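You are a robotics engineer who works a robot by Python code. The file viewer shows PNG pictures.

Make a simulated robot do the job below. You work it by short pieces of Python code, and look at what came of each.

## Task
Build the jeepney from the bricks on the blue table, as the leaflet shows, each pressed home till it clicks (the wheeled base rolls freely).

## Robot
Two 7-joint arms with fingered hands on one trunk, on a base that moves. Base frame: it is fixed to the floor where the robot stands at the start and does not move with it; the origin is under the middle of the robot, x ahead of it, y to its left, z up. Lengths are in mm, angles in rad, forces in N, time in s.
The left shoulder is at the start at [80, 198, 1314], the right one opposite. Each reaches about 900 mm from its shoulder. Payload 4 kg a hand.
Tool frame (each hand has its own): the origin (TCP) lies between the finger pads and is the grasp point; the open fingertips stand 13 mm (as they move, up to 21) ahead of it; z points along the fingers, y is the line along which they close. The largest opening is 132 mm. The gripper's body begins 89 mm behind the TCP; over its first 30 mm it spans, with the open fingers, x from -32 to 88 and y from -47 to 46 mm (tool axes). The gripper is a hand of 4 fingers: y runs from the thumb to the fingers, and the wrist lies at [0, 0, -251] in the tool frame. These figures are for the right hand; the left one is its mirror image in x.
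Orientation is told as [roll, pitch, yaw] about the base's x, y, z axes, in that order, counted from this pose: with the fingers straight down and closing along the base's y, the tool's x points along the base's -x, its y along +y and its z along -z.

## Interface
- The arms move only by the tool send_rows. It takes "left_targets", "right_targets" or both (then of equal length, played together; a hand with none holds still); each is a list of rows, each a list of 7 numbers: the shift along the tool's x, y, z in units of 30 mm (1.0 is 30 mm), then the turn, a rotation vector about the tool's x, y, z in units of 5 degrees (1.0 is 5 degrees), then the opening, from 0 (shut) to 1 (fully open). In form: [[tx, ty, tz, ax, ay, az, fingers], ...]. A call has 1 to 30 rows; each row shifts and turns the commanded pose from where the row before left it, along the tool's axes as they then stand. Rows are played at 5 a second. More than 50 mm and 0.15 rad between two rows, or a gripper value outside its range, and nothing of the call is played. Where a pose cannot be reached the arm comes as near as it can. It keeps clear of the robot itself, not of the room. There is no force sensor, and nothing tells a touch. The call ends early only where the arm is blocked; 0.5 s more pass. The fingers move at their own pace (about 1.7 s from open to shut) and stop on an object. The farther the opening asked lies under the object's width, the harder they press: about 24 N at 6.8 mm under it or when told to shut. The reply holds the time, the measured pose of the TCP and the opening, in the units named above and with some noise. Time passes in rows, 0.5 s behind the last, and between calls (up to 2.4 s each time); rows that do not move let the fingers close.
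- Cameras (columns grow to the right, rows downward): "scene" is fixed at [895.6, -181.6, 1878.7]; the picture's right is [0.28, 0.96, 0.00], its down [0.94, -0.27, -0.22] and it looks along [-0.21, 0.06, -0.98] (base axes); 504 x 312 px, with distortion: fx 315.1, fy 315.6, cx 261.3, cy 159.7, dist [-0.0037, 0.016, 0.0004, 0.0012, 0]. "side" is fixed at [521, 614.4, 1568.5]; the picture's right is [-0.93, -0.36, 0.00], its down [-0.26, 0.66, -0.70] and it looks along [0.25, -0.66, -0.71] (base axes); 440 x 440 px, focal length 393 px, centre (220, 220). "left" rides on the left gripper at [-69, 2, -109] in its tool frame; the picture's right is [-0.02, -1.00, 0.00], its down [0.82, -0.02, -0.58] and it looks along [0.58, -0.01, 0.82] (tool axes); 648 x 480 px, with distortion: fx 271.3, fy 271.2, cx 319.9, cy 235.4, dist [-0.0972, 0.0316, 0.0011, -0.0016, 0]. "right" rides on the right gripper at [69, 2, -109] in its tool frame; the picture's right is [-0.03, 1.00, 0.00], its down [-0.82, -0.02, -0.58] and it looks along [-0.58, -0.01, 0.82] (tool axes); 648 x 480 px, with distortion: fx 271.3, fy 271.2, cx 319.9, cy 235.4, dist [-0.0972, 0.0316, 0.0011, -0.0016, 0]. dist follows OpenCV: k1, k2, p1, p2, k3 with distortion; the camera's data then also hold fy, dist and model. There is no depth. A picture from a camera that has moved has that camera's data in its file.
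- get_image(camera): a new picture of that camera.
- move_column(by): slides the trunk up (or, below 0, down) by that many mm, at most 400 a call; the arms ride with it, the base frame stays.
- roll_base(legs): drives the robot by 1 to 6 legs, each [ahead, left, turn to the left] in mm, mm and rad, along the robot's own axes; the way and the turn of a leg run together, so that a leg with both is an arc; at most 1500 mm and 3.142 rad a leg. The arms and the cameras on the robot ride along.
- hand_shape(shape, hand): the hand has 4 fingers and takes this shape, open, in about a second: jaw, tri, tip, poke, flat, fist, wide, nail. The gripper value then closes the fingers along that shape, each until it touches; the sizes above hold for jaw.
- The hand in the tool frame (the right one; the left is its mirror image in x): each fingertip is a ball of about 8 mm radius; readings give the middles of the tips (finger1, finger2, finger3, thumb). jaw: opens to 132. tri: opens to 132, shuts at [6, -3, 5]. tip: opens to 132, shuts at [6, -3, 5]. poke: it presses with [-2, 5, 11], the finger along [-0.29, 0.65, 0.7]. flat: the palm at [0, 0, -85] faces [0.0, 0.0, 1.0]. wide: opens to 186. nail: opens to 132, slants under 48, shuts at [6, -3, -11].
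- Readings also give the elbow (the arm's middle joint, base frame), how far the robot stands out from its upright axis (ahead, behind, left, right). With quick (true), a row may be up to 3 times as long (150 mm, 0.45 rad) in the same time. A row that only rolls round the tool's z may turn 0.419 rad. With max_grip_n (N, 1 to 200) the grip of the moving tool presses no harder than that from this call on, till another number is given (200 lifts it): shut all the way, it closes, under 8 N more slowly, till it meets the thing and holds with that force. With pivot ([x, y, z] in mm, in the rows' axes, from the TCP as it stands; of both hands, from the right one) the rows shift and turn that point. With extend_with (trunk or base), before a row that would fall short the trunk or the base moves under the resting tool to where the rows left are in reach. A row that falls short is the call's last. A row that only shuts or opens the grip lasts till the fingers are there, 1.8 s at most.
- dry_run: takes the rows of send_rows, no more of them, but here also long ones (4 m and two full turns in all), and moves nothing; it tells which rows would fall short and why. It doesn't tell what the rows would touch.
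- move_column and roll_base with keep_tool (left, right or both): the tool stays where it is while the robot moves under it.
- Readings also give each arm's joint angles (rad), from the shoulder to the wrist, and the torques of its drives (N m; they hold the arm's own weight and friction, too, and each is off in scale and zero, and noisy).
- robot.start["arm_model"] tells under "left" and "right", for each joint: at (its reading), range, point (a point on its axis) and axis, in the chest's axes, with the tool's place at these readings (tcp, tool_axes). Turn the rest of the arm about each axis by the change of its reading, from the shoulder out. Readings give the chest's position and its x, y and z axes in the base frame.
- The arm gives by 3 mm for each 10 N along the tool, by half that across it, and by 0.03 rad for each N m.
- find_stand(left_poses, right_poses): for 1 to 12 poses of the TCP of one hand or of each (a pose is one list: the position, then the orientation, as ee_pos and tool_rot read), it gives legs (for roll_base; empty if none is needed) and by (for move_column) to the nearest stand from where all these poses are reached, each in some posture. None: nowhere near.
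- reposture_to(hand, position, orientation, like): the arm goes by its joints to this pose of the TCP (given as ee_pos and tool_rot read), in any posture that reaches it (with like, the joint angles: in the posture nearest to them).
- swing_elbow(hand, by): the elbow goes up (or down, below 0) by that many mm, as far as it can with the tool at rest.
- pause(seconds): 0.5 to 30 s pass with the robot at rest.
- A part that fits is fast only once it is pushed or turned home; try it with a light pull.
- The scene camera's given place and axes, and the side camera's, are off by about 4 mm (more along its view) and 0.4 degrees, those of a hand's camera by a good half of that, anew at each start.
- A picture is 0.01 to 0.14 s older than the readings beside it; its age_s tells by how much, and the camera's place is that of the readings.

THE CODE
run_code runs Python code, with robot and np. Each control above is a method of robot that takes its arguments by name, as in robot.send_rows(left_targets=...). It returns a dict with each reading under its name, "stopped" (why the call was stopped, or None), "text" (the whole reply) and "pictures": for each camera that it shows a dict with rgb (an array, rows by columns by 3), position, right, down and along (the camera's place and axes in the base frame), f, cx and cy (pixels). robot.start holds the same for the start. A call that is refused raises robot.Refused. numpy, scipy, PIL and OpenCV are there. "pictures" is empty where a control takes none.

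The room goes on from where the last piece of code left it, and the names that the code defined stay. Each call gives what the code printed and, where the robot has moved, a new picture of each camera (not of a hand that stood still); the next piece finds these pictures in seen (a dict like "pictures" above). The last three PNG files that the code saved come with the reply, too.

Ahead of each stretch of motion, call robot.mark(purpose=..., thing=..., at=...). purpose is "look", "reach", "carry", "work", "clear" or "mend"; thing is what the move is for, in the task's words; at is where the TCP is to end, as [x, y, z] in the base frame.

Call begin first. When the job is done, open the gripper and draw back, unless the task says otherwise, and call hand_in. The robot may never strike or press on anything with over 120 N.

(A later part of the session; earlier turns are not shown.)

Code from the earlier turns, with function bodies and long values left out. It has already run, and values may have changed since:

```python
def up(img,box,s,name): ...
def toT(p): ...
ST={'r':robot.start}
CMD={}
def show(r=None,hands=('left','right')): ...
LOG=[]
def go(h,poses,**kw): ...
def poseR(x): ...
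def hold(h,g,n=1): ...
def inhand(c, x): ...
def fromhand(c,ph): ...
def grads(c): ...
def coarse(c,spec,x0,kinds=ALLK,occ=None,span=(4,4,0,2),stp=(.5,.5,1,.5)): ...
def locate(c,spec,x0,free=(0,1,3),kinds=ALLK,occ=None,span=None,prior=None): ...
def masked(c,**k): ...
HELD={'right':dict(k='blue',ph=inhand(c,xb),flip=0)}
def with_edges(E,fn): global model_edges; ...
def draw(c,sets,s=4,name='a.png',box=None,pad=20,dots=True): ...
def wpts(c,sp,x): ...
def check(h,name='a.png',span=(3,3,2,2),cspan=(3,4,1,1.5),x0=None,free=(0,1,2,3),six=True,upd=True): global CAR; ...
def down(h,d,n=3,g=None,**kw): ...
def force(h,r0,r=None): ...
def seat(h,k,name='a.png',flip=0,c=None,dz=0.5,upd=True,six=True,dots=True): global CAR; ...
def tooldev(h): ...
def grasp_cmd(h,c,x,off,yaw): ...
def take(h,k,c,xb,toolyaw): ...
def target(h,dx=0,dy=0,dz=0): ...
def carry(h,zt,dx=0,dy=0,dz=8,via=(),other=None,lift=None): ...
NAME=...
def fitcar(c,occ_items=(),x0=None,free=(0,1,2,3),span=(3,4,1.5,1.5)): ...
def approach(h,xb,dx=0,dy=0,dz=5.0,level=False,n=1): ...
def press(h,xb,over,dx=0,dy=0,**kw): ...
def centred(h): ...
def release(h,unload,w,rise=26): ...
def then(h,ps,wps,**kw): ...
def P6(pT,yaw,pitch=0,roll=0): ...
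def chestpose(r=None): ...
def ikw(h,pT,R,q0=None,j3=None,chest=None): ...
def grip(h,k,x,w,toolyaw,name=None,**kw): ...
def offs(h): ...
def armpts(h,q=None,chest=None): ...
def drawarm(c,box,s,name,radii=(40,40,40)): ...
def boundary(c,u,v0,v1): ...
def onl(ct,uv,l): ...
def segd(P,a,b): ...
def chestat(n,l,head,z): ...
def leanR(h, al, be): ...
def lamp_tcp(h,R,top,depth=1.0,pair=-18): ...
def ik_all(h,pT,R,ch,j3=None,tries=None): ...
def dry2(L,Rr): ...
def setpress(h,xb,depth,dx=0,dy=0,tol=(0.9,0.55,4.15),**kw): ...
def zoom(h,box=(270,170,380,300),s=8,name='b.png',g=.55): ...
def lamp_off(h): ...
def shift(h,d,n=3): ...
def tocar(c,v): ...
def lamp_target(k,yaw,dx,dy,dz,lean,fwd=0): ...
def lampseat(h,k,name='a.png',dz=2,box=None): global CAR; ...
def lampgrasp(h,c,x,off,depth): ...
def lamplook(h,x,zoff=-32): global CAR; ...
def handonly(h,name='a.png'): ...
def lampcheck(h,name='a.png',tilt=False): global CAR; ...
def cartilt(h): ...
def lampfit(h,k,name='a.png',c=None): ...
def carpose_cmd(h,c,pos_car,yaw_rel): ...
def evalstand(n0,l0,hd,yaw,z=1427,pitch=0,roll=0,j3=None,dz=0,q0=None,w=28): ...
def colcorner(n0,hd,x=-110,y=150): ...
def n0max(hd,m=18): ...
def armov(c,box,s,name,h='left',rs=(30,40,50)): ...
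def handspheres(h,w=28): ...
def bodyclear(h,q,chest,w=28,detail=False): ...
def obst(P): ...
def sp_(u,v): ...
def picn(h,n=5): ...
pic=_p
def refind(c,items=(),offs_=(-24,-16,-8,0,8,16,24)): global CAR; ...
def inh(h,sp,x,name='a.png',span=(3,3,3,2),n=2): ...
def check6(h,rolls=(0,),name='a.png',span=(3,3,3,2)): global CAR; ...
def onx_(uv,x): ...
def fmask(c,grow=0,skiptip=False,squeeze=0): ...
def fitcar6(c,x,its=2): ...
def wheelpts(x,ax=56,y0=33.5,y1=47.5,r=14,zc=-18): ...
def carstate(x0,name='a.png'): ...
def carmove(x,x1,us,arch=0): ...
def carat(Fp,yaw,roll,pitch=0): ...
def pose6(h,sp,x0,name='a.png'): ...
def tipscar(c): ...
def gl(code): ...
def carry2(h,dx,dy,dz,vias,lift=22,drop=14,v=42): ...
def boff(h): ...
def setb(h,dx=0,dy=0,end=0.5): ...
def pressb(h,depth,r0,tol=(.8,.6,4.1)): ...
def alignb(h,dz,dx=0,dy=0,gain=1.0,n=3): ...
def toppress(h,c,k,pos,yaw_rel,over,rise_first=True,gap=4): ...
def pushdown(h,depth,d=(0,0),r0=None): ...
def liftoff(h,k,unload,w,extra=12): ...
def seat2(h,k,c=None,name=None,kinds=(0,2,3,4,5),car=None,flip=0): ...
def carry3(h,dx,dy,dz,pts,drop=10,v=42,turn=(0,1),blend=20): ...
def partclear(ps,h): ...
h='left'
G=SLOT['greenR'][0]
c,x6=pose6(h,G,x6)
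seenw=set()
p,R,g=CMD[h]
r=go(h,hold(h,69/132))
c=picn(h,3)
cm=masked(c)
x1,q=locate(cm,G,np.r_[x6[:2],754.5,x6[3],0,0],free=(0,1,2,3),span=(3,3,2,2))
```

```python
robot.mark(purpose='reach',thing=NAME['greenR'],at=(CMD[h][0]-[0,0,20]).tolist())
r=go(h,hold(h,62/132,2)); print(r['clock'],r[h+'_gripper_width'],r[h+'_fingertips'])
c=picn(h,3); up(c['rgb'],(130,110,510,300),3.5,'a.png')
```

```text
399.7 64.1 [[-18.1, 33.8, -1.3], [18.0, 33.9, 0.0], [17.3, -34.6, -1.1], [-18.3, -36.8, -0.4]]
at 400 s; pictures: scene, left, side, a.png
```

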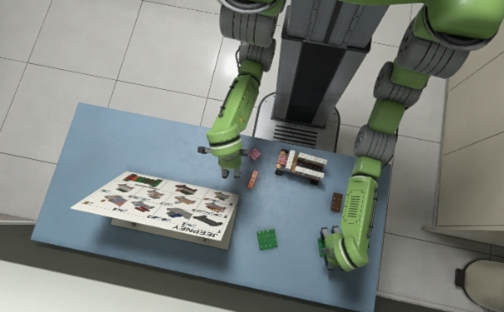

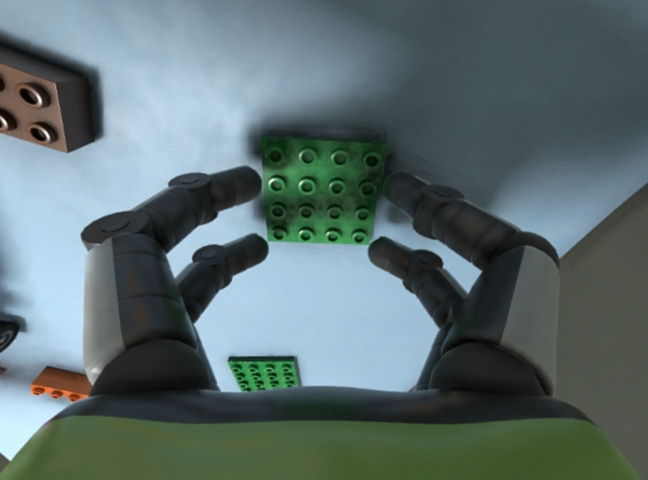

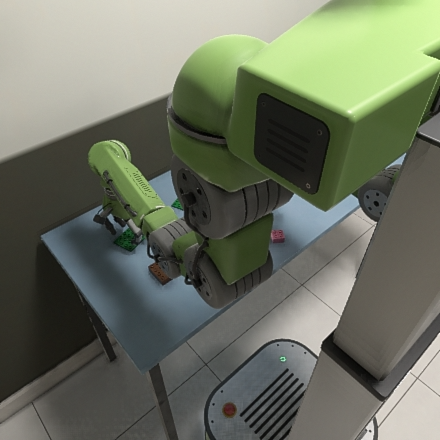

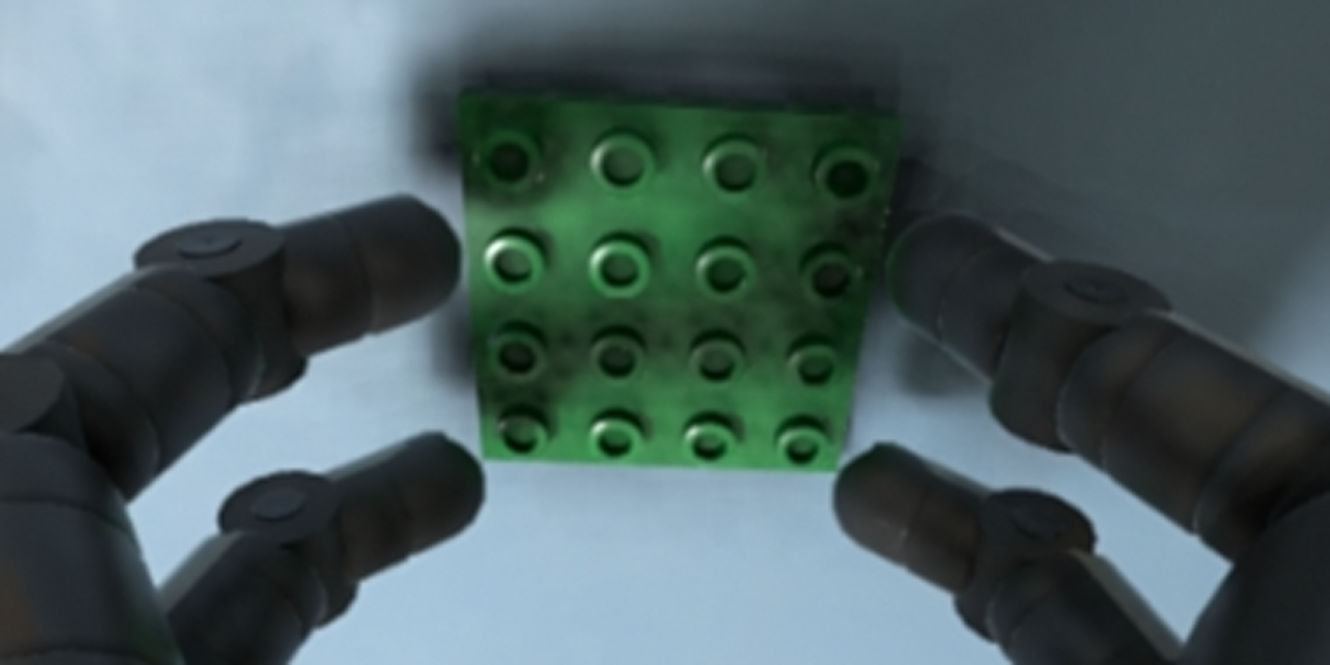

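```python
cm=masked(c); x1,q=locate(cm,G,x1,free=(0,1,2,3),span=(2,2,2,2)); print(x1,q,inhand(c,x1)[0])
p,R=grasp_cmd(h,c,x1,(0,-0.5,6.0),x1[3]); a,Ra,_=CMD[h]; r0=ST['r']
robot.mark(purpose='reach',thing=NAME['greenR'],at=p.tolist())
r=go(h,[(a+(p-a)*s,R,67.5/132) for s in (.3,.6,.85,1)]); print('F',force(h,r0),r[h+'_gripper_width'],r[h+'_fingertips'])
c,x1,x6=inh(h,G,x1,name='a.png',n=1)
```

```text
[ 343.41 -182.57  754.14  107.25    0.      0.  ] (581, 686, 0.22) [ 1.01 -1.05 26.08]
F 3.6 67.4 [[-18.2, 41.9, 1.3], [17.2, 42.3, 1.7], [17.5, -42.5, 3.3], [-18.0, -42.1, 3.1]]
left [ 343.2  -182.7   753.52  107.26] (566, 682, 0.25) tilt [ 0.08 -0.08] in hand [0.38 1.27 7.23] w 67.4 [[41.9, 1.3], [42.3, 1.7], [-42.5, 3.3], [-42.1, 3.1]]
at 401 s; pictures: scene, left, side, a.png
```

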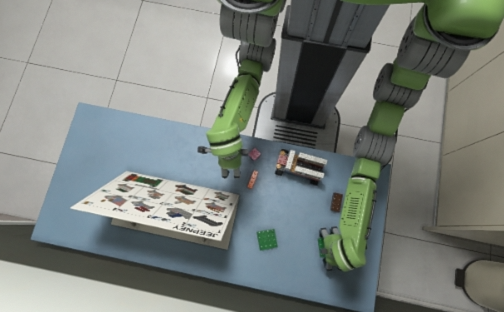

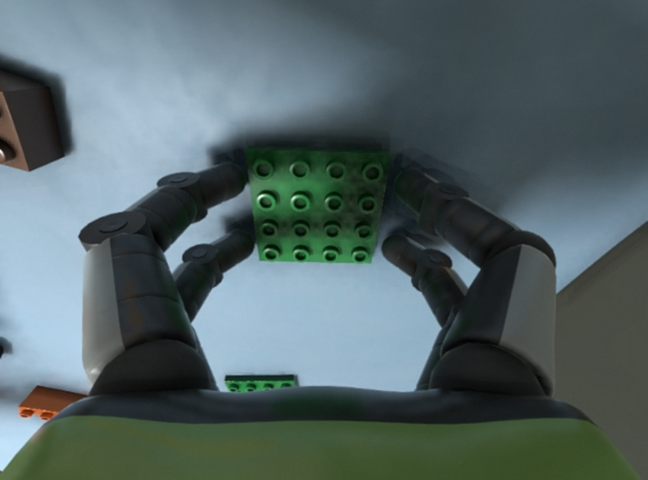

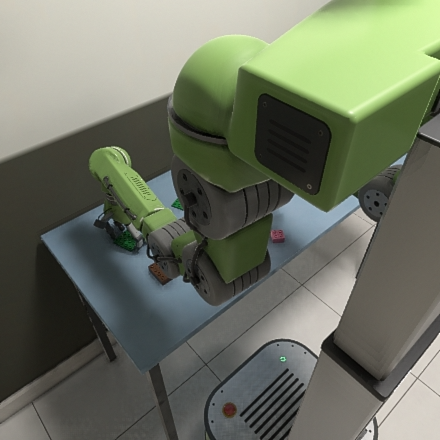

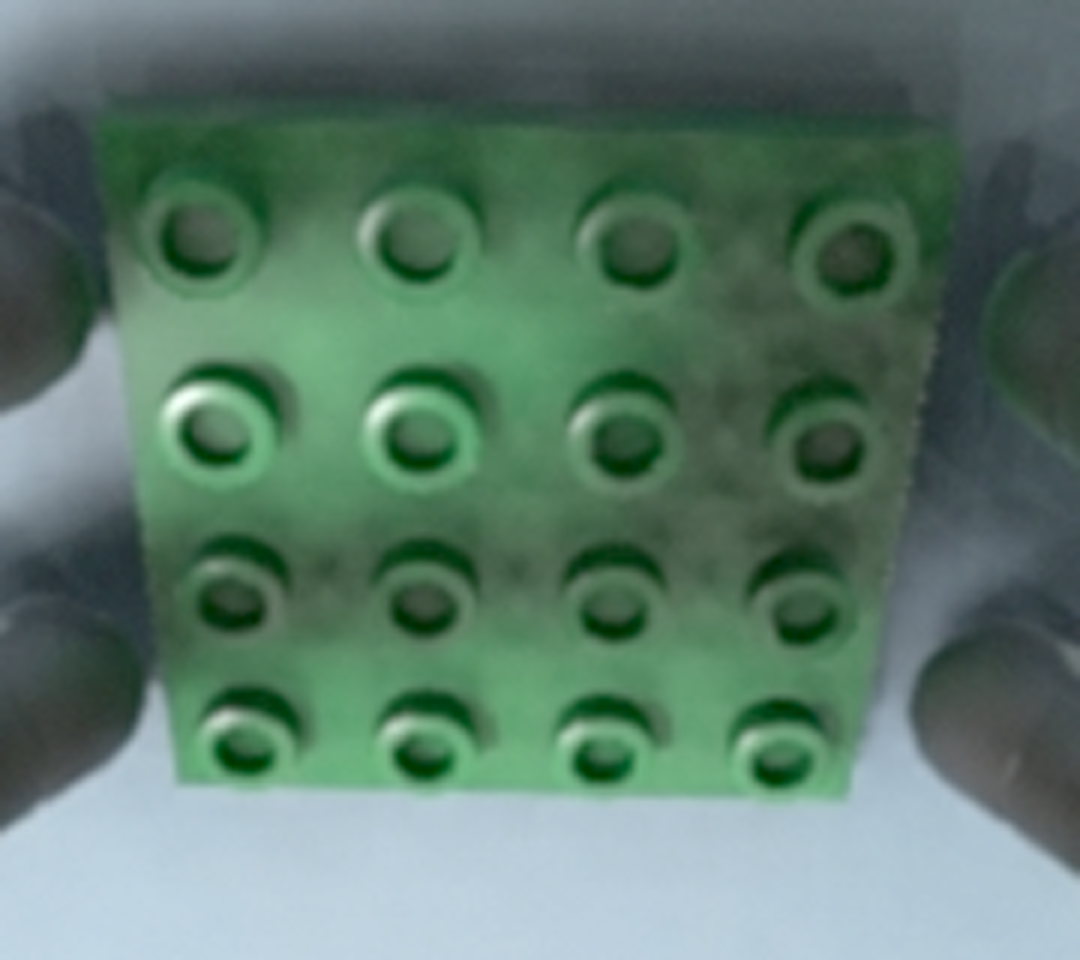

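```python
p,R,g=CMD[h]; ty=R[:,1]
p=p+ty*0.8
r=go(h,[(p-[0,0,d],R,w_/132) for d,w_ in ((1.8,67.5),(3.8,64),(5.2,60.5),(6.2,57),(6.6,53.5),(6.6,53.5))],max_grip_n=10); print(r['clock'],'F',force(h,r0),r[h+'_gripper_width'],r[h+'_fingertips'])
c,x6=pose6(h,G,x1)
```

```text
402.3 F 12.2 64.1 [[-17.9, 36.8, -0.1], [18.2, 35.7, 0.5], [17.4, -37.0, 1.4], [-17.7, -37.1, 1.5]]
[ 343.09 -181.77  754.36  108.55    0.29   -0.12] (544, 682, 0.27) [-0.73  0.29  5.21] w 64.1
tips in part [array([17.9, 36.2,  4.9]), array([-18.2,  35.8,   4.5]), array([-18.8, -36.9,   4.2]), array([ 16.3, -37.7,   4. ])]
at 402 s; pictures: scene, left, side, a.png
```

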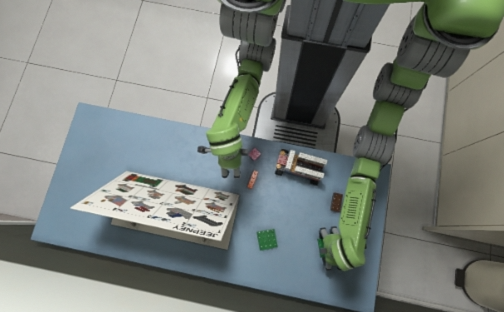

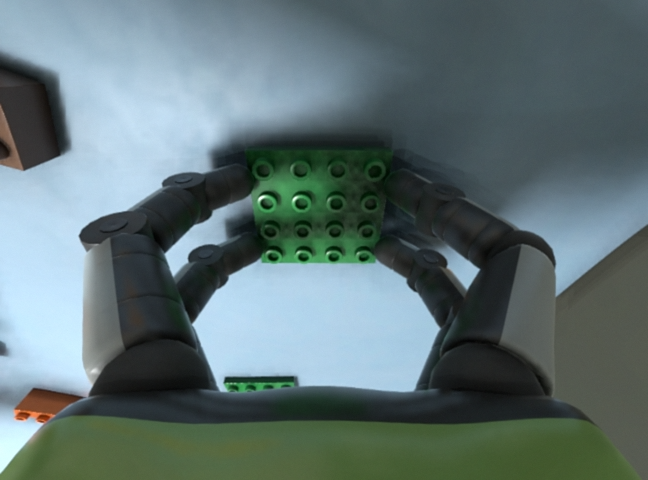

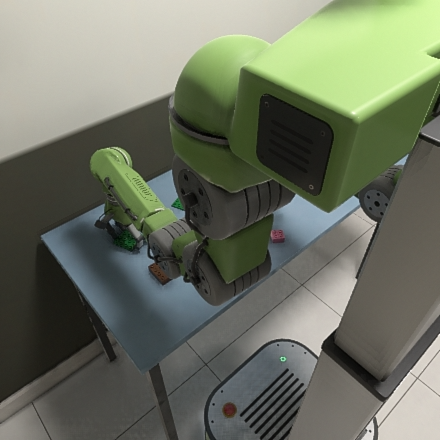

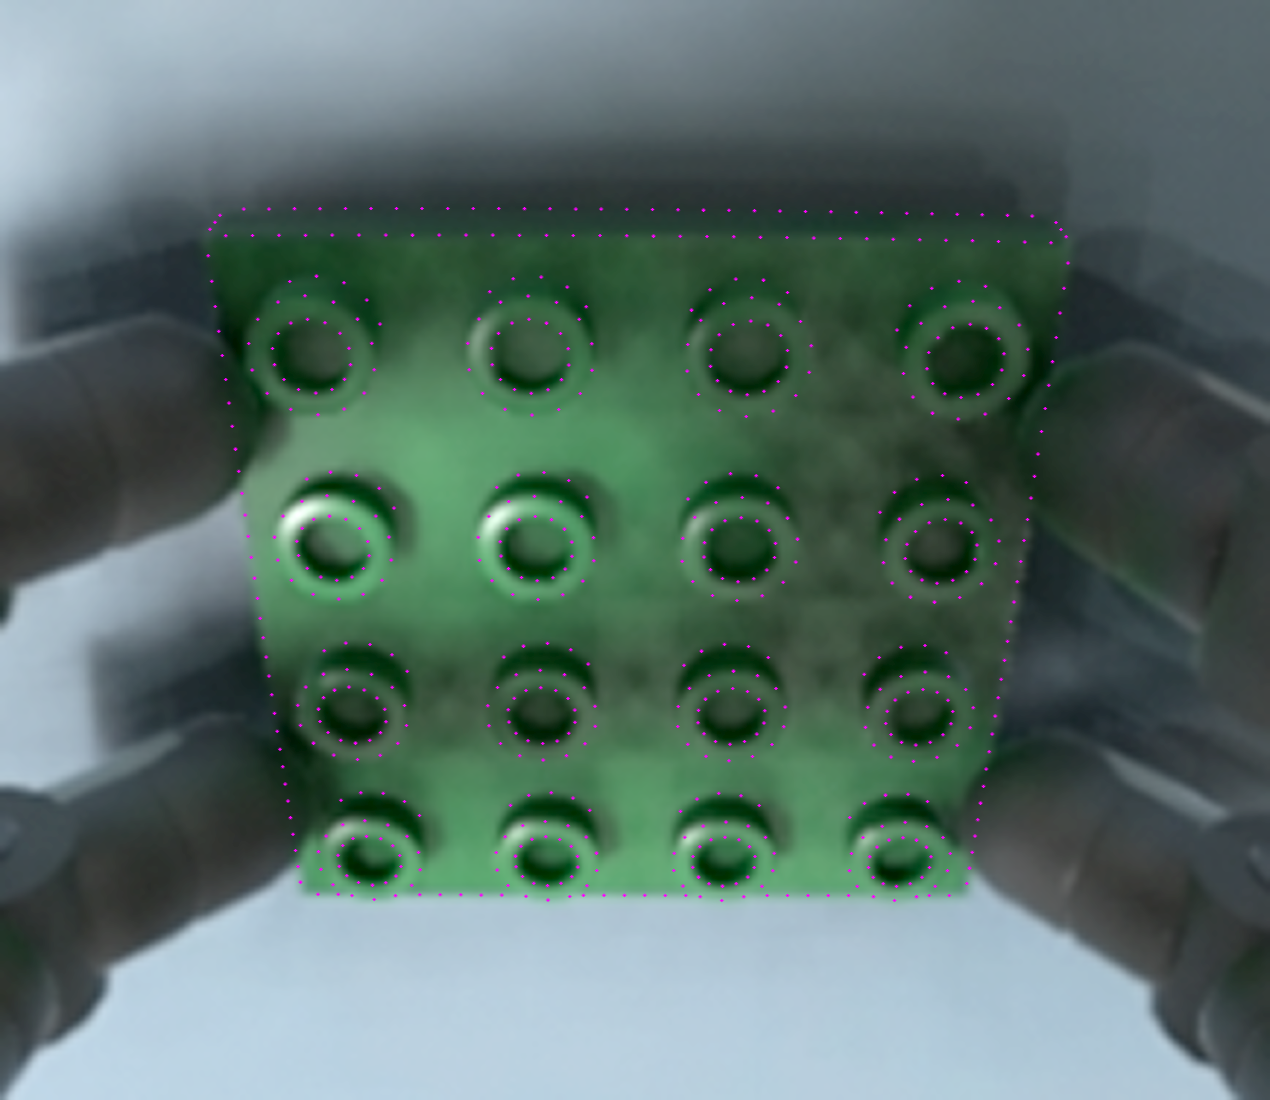

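```python
p,R,g=CMD[h]
robot.mark(purpose='carry',thing=NAME['greenR'],at=(p+[0,0,17]).tolist())
r=go(h,[(p+[0,0,d],R,g) for d in (4,9,17,17)]); print(r['clock'],r[h+'_gripper_width'],r[h+'_fingertips'])
c=picn(h,2); cm=masked(c,skiptip=True); xg=x6.copy(); xg[2]+=6; xg=coarse(cm,G,xg,span=(2,2,8,2)); c,x6=pose6(h,G,xg)
```

```text
403.6 59.7 [[-17.6, 32.7, -5.6], [17.8, 33.0, -6.1], [18.3, -34.3, -5.8], [-17.4, -34.7, -5.0]]
[ 341.76 -183.14  754.69  107.55   -0.02   -0.13] (577, 684, 0.24) [-0.01 -0.15 15.71] w 59.7
tips in part [array([17.7, 32.8, 21.2]), array([-17.7,  33.2,  21.9]), array([-18.3, -34.1,  21.6]), array([ 17.4, -34.6,  20.7])]
at 404 s; pictures: scene, left, side, a.png
```

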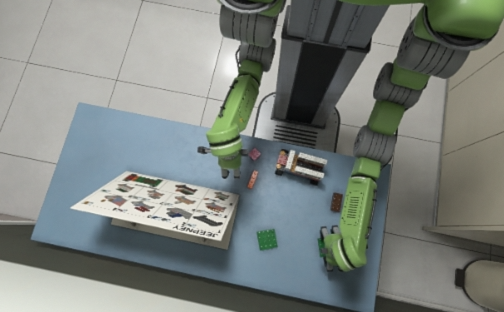

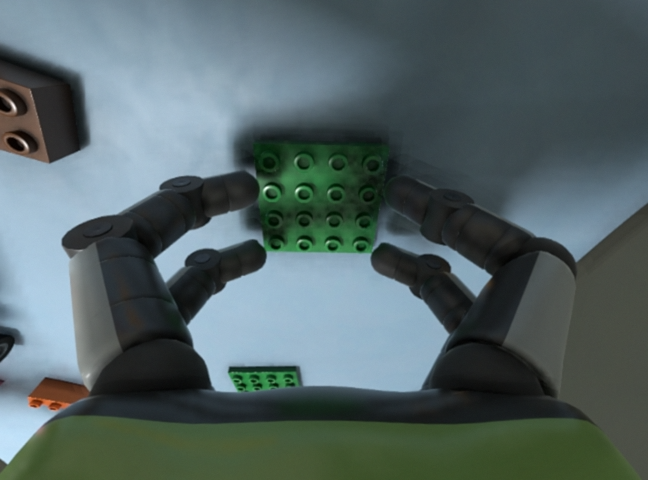

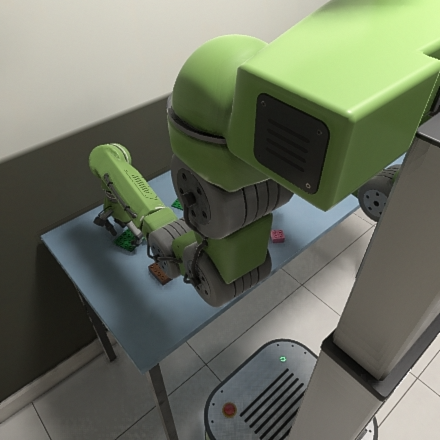

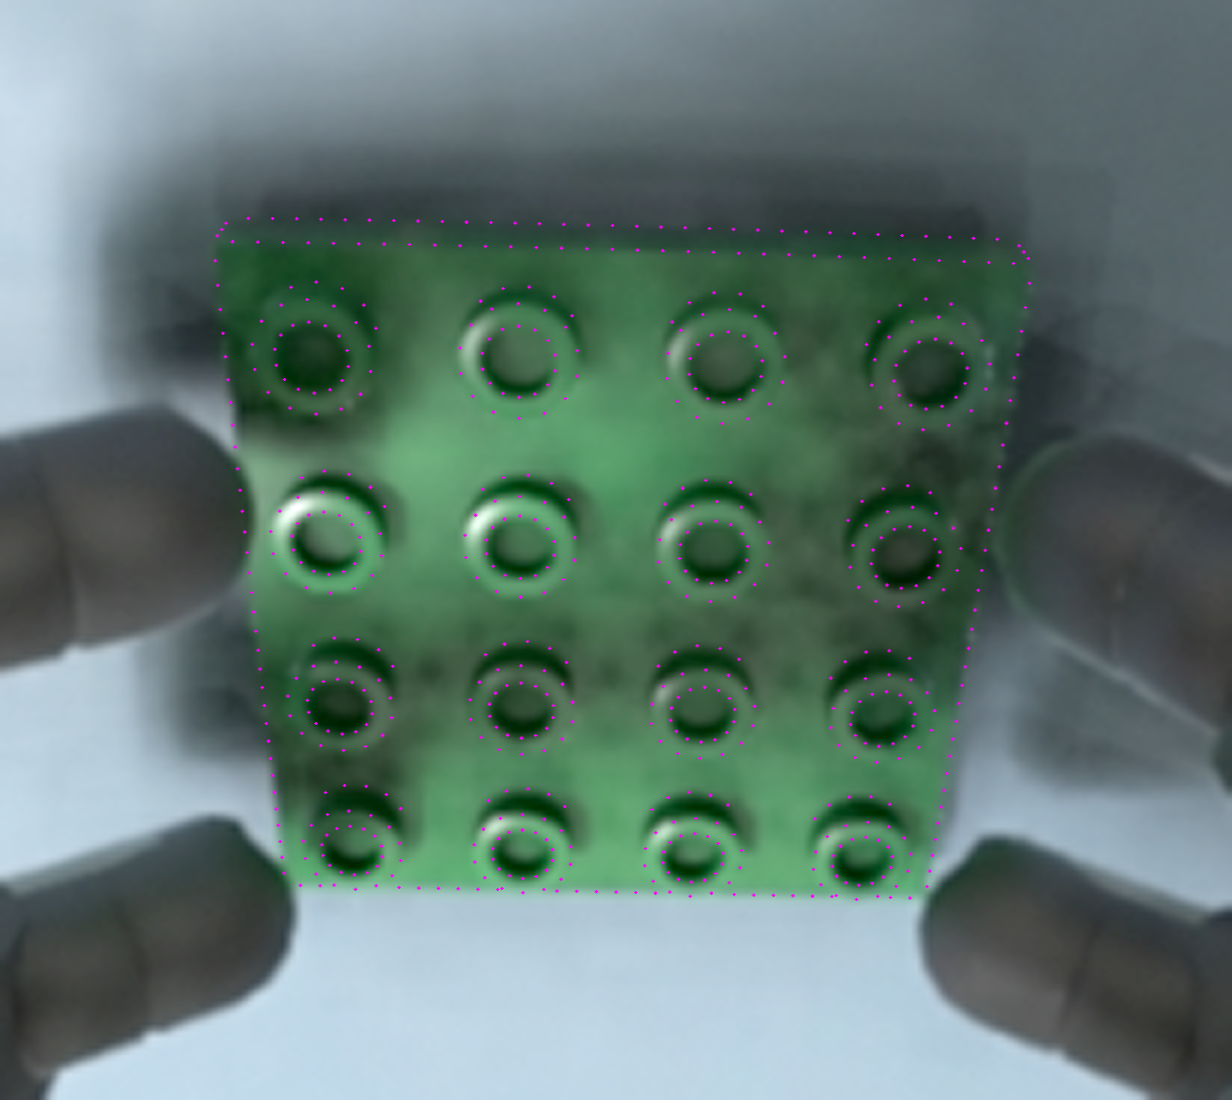

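```python
p,R=grasp_cmd(h,c,x6,(0,0,3.0),x6[3]); a,Ra,_=CMD[h]; r0=ST['r']
robot.mark(purpose='mend',thing=NAME['greenR'],at=p.tolist())
r=go(h,[(a,R,66/132)]+[(a+(p-a)*s,R,66/132) for s in (.4,.75,1)],max_grip_n=8); print('F',force(h,r0),r[h+'_gripper_width'],r[h+'_fingertips'])
c,x6=pose6(h,G,x6,name=None)
tp=np.array([poseR(x6).T@(c['tcp']+c['Rt']@t-x6[:3]) for t in np.array(c['tips'])])
if tp[:,2].max()<6.3:
    p,R,g=CMD[h]
    r=go(h,[(p-[0,0,d],R,w_/132) for d,w_ in ((1.5,66),(2.7,60),(3.2,50),(3.2,0),(3.2,0),(3.2,0))]); print(r['clock'],'F',force(h,r0),r[h+'_gripper_width'],r[h+'_fingertips'])
    c,x6=pose6(h,G,x6)
```

```text
F 5.0 65.9 [[-17.8, 41.7, 1.2], [18.6, 40.8, 1.0], [17.4, -40.9, 0.7], [-18.7, -39.6, 1.1]]
[ 343.23 -182.5   753.65  107.62    0.03   -0.09] (556, 682, 0.27) [-0.03  0.31  5.57] w 65.9
tips in part [array([17.9, 41.4,  4.3]), array([-18.5,  40.5,   4.6]), array([-17.5, -41.2,   4.9]), array([ 18.6, -39.9,   4.4])]
406.3 F 9.6 62.8 [[-18.1, 37.0, -1.4], [17.9, 37.5, -1.5], [18.4, -35.7, -1.3], [-18.1, -36.6, 0.1]]
[ 344.13 -183.74  754.39  106.63   -0.02   -0.02] (550, 682, 0.28) [-0.17  0.06  4.07] w 62.8
tips in part [array([17.5, 37.2,  5.3]), array([-18.5,  37.2,   5.5]), array([-18.1, -36. ,   5.6]), array([ 18.4, -36.4,   4.1])]
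at 406 s; pictures: scene, left, side, a.png
```

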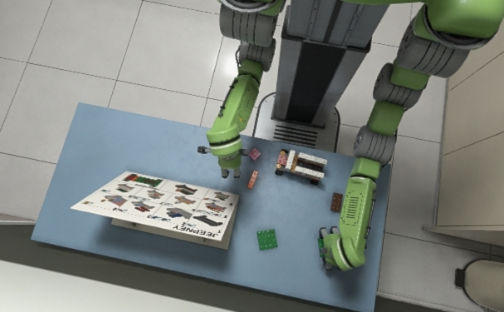

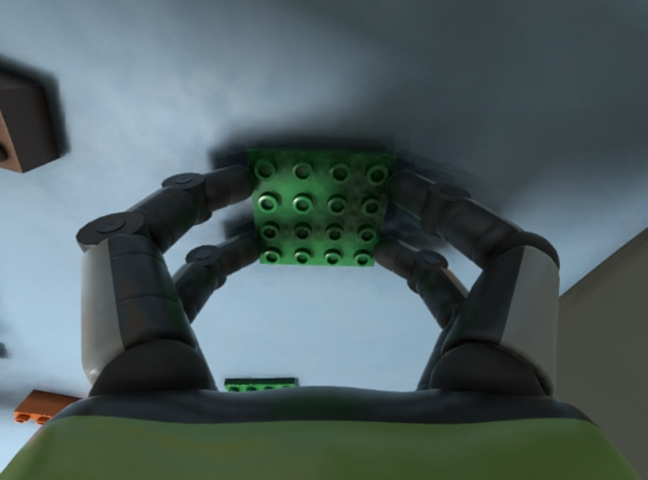

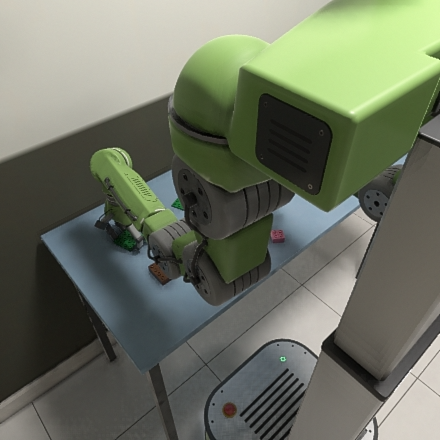

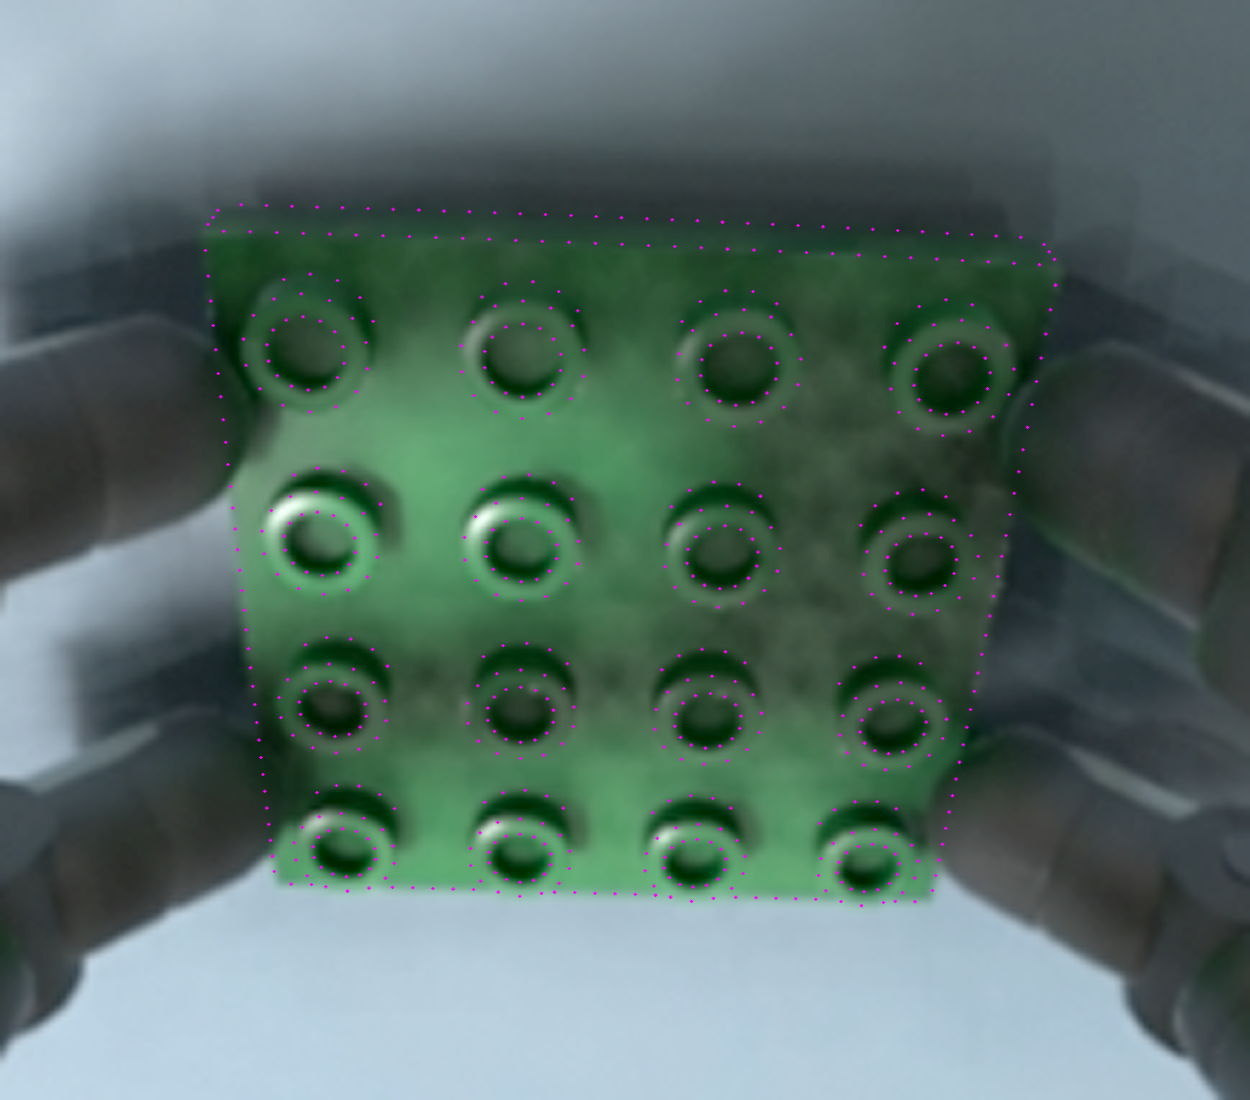

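```python
p,R,g=CMD[h]
r=go(h,[(p+[0,0,d],R,0) for d in (1,2,3,3.8)]); print(r['clock'],'F',force(h,r0),r[h+'_gripper_width'],r[h+'_fingertips'])
c,x6=pose6(h,G,x6)
```

```text
407.4 F 4.1 62.4 [[-18.1, 36.0, -1.3], [18.4, 36.4, -1.1], [18.4, -35.7, -1.3], [-18.1, -36.6, 0.1]]
[ 343.62 -182.28  755.26  106.73    0.08    0.23] (553, 682, 0.26) [-0.23 -0.19  5.15] w 62.4
tips in part [array([17.4, 36.4,  6.3]), array([-19.1,  36.4,   6.1]), array([-18.2, -35.7,   6.6]), array([ 18.4, -36.2,   5.2])]
at 407 s; pictures: scene, side, a.png
```

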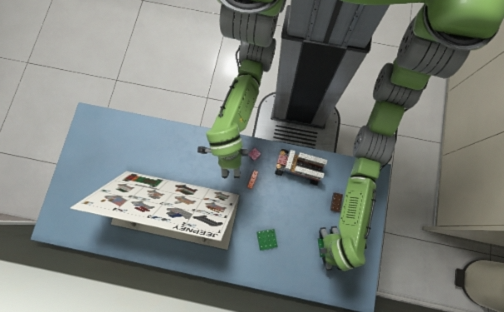

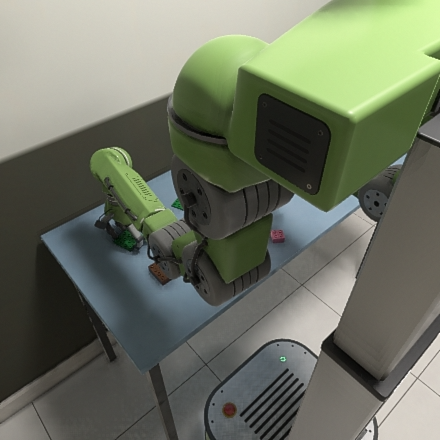

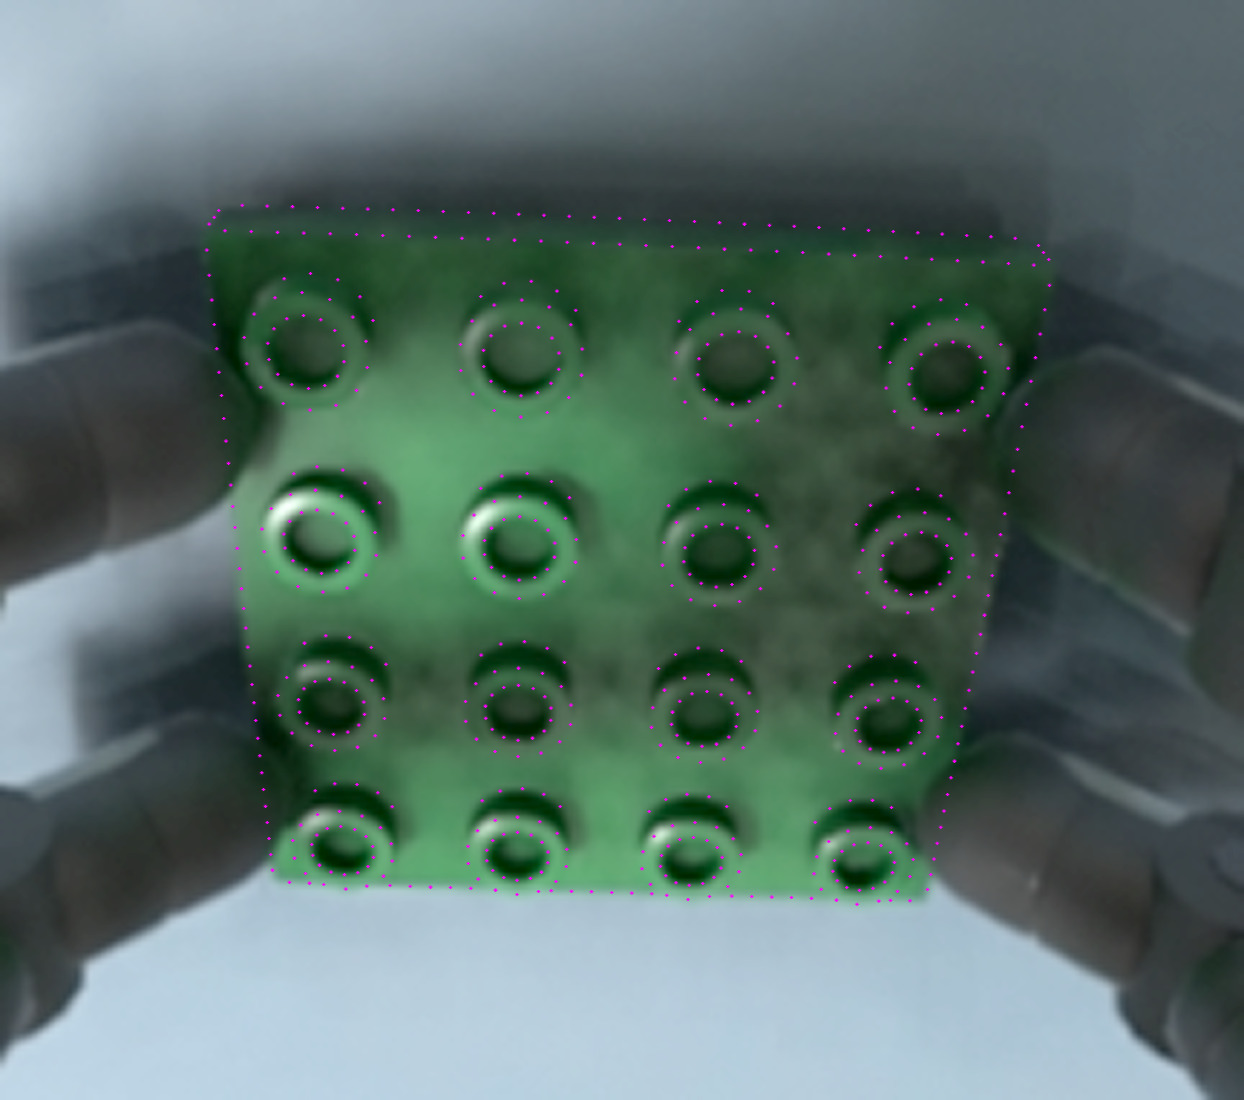

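```python
p,R,g=CMD[h]
r=go(h,[(p+[0,0,d],R,0) for d in (1,2,3,4,5,6)]); print(r['clock'],'F',force(h,r0),r[h+'_gripper_width'],r[h+'_fingertips'])
c=picn(h,1); cm=masked(c,skiptip=True); xg=x6.copy(); xg[2]+=1; xg=coarse(cm,G,xg,span=(2,2,4,2)); c,x6=pose6(h,G,xg)
```

```text
408.9 F -0.1 58.8 [[-18.1, 33.2, -2.0], [18.3, 33.2, -1.7], [17.8, -33.6, -1.7], [-17.5, -34.0, -3.1]]
[ 341.86 -180.99  756.34  106.6     0.1    -0.16] (544, 682, 0.28) [-0.38 -0.83  7.23] w 58.8
tips in part [array([17.3, 34.3,  9.1]), array([-19.1,  33.8,   8.9]), array([-17.7, -33. ,   9.1]), array([ 17.6, -32.9,  10.4])]
at 409 s; pictures: scene, left, side, a.png
```

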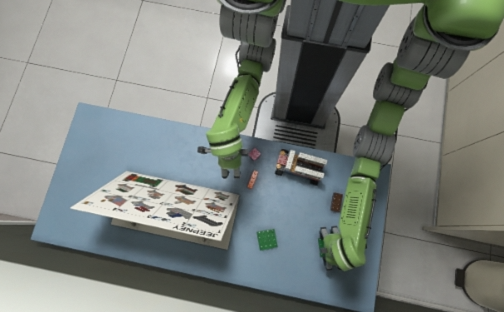

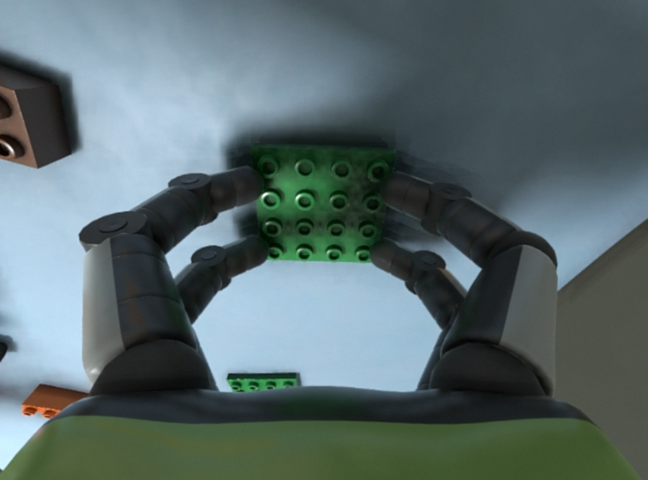

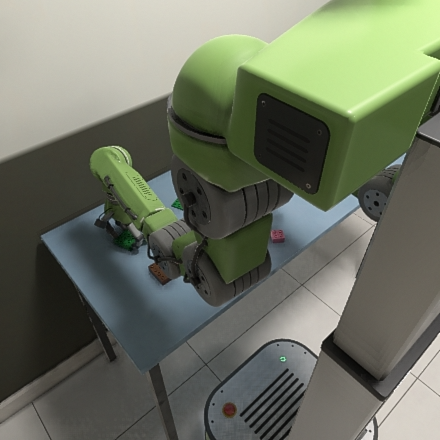

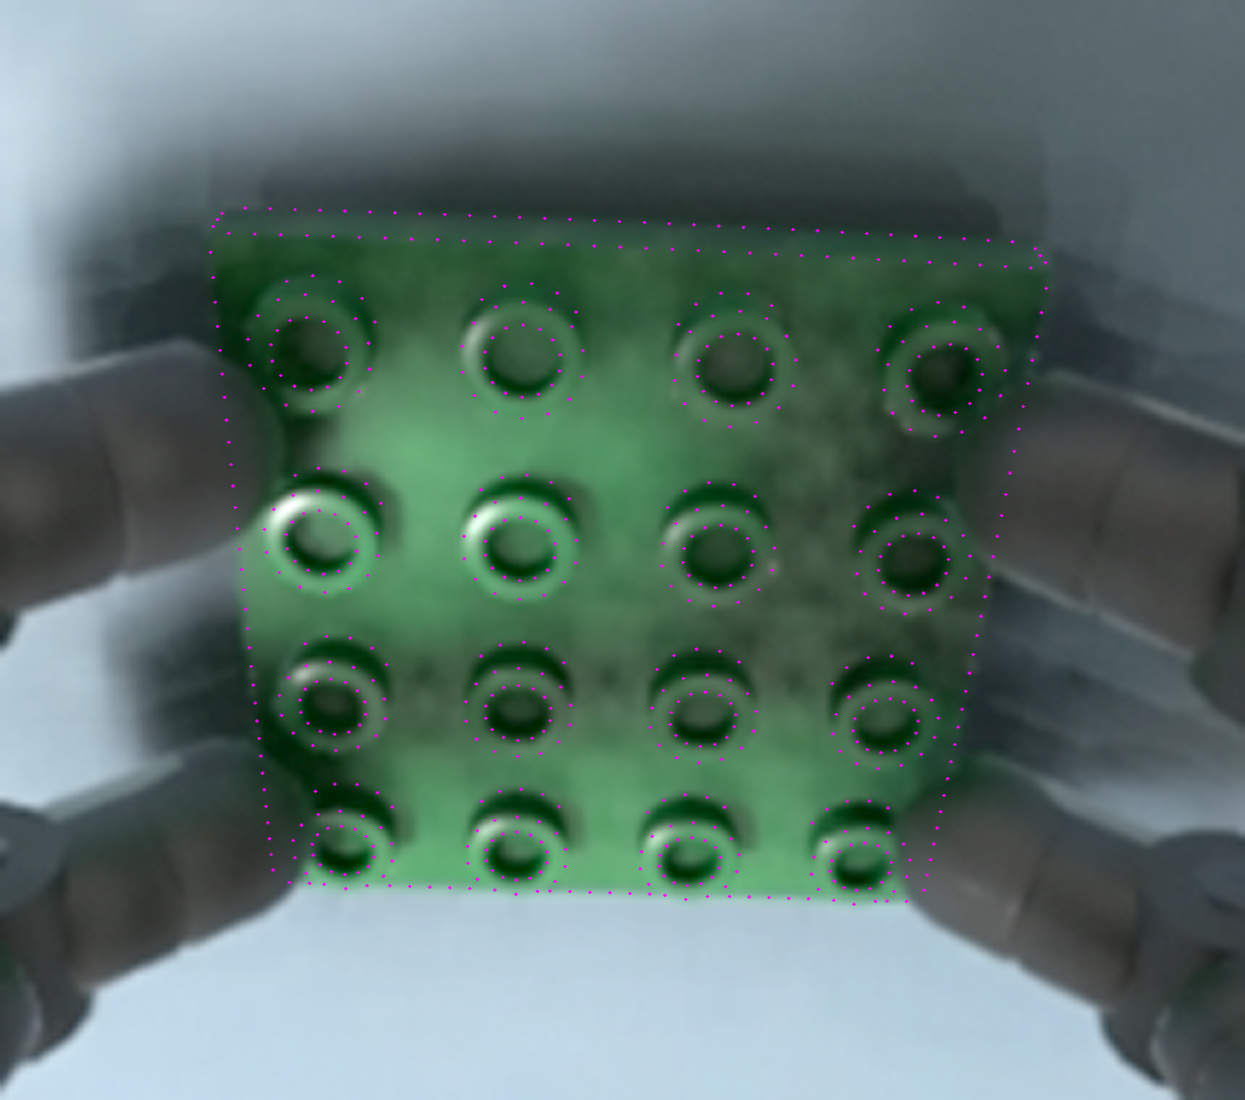

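```python
p,R,g=CMD[h]
r=go(h,[(p+[0,0,d],R,0) for d in (2.5,5.5,8)]); print(r['clock'],'F',force(h,r0),r[h+'_gripper_width'],r[h+'_fingertips'])
c=picn(h,1); cm=masked(c,skiptip=True); xg=x6.copy(); xg[2]+=3; xg=coarse(cm,G,xg,span=(2,2,7,2)); c,x6=pose6(h,G,xg)
```

```text
409.8 F -0.1 59.3 [[-18.1, 33.2, -2.0], [18.3, 33.2, -1.7], [17.8, -33.6, -1.7], [-17.5, -34.0, -3.1]]
[ 343.09 -181.77  765.14  106.54    0.11   -0.04] (553, 682, 0.27) [-0.5  -0.75  6.93] w 59.3
tips in part [array([17.1, 34.2,  8.9]), array([-19.3,  33.7,   8.5]), array([-17.9, -33.1,   8.7]), array([ 17.4, -33. ,  10.1])]
at 410 s; pictures: scene, left, side, a.png
```

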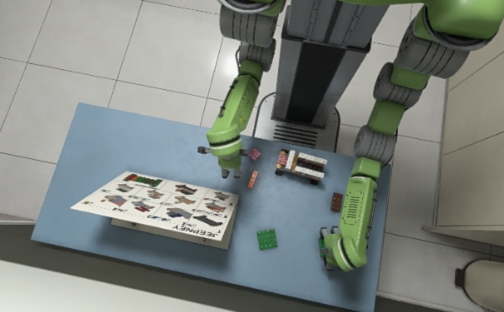

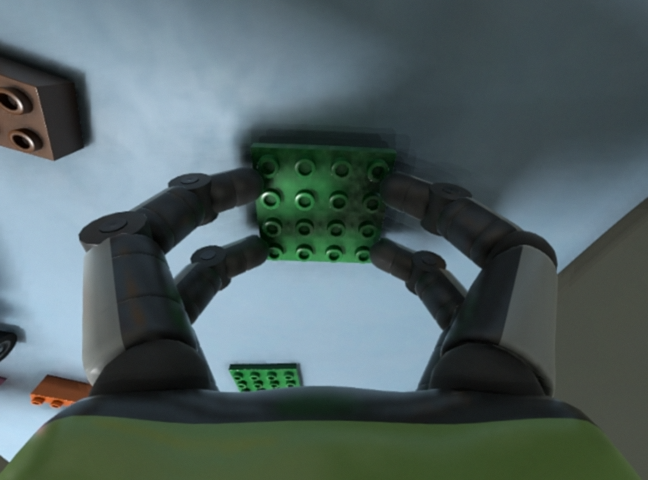

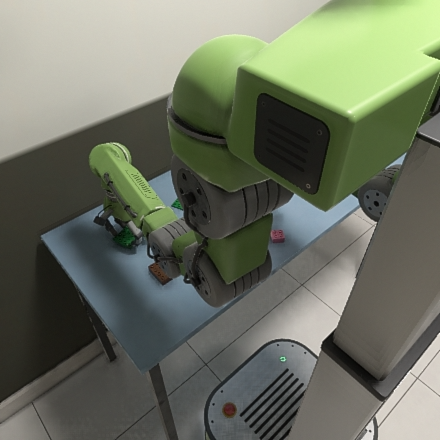

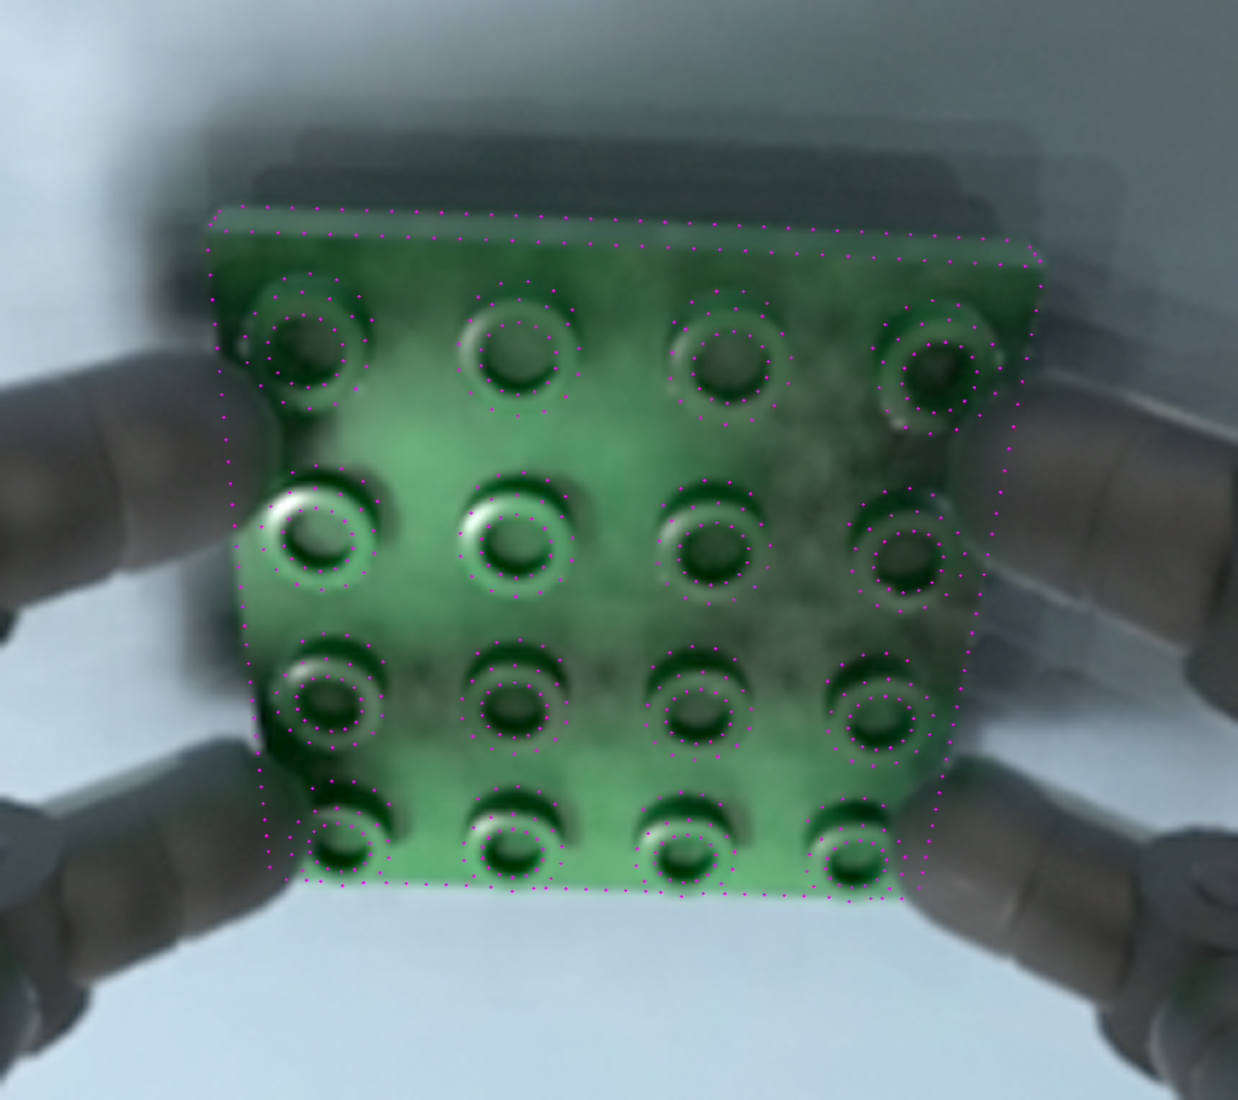

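```python
take(h,'greenR',c,x6,85.7)
ps=carry3(h,0,0,9.5,[[335,-185,790],[215,-245,868]],drop=8,v=30,turn=(0,.9),blend=30)
print([toT(q[0]).round().tolist() for q in ps]); print(partclear(ps,h)[-8:])
robot.mark(purpose='carry',thing=NAME['greenR'],at=ps[-1][0].tolist())
r=go(h,ps+[ps[-1]]); show(hands=[h]); print(r[h+'_fingertips'])
c=pic(h); refind(c,[(G,fromhand(c,HELD[h]['ph']))],offs_=(-8,0,8)); xb=check6(h)
```

```text
flip (np.float64(0.8539288026108522), 180)
[[336.0, -185.0, 787.0], [314.0, -195.0, 804.0], [291.0, -207.0, 818.0], [269.0, -218.0, 833.0], [246.0, -229.0, 848.0], [223.0, -241.0, 861.0], [197.0, -251.0, 869.0], [169.0, -259.0, 871.0], [141.0, -268.0, 872.0], [113.0, -277.0, 874.0], [94.0, -283.0, 874.0], [93.0, -283.0, 867.0]]
[(-151, -76, 111, 186, np.float64(54.9)), (-138, -64, 89, 163, np.float64(68.3)), (-125, -53, 66, 137, np.float64(75.7)), (-113, -43, 39, 109, np.float64(77.9)), (-101, -34, 13, 81, np.float64(79.6)), (-89, -24, -13, 53, np.float64(81.3)), (-81, -17, -31, 33, np.float64(81.8)), (-80, -16, -32, 32, np.float64(74.5))]
t 412.8 stopped None
left T [  92.8 -285.1  866.3] rpyT [-0.06  0.   86.52] w 59.3 dev [-0.1 -1.6 -0.9] [-0.11  0.1  -0.04] q [-0.621, -0.929, 1.29, 1.614, 2.073, 2.602, -0.52]
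[[-18.1, 33.2, -2.0], [18.3, 33.3, -3.6], [18.7, -33.8, -2.8], [-18.0, -34.3, -1.9]]
refind [(1.46, 0), (0.96, 8), (0.63, -8)] [  89.51 -330.55  780.51  -94.28]
part [  91.95 -285.64  859.12   85.6     0.48    0.85] (563, 682, 0.28) in hand [-0.27 -0.72  7.42] | car [  89.54 -330.56  780.53  -94.28] (524, 603, 0.36)
BOTTOM OFF x 2.90 y -1.23 up 8.06 yaw -0.11 roll 0.5 pitch 0.9
at 413 s; pictures: scene, left, side, a.png
```

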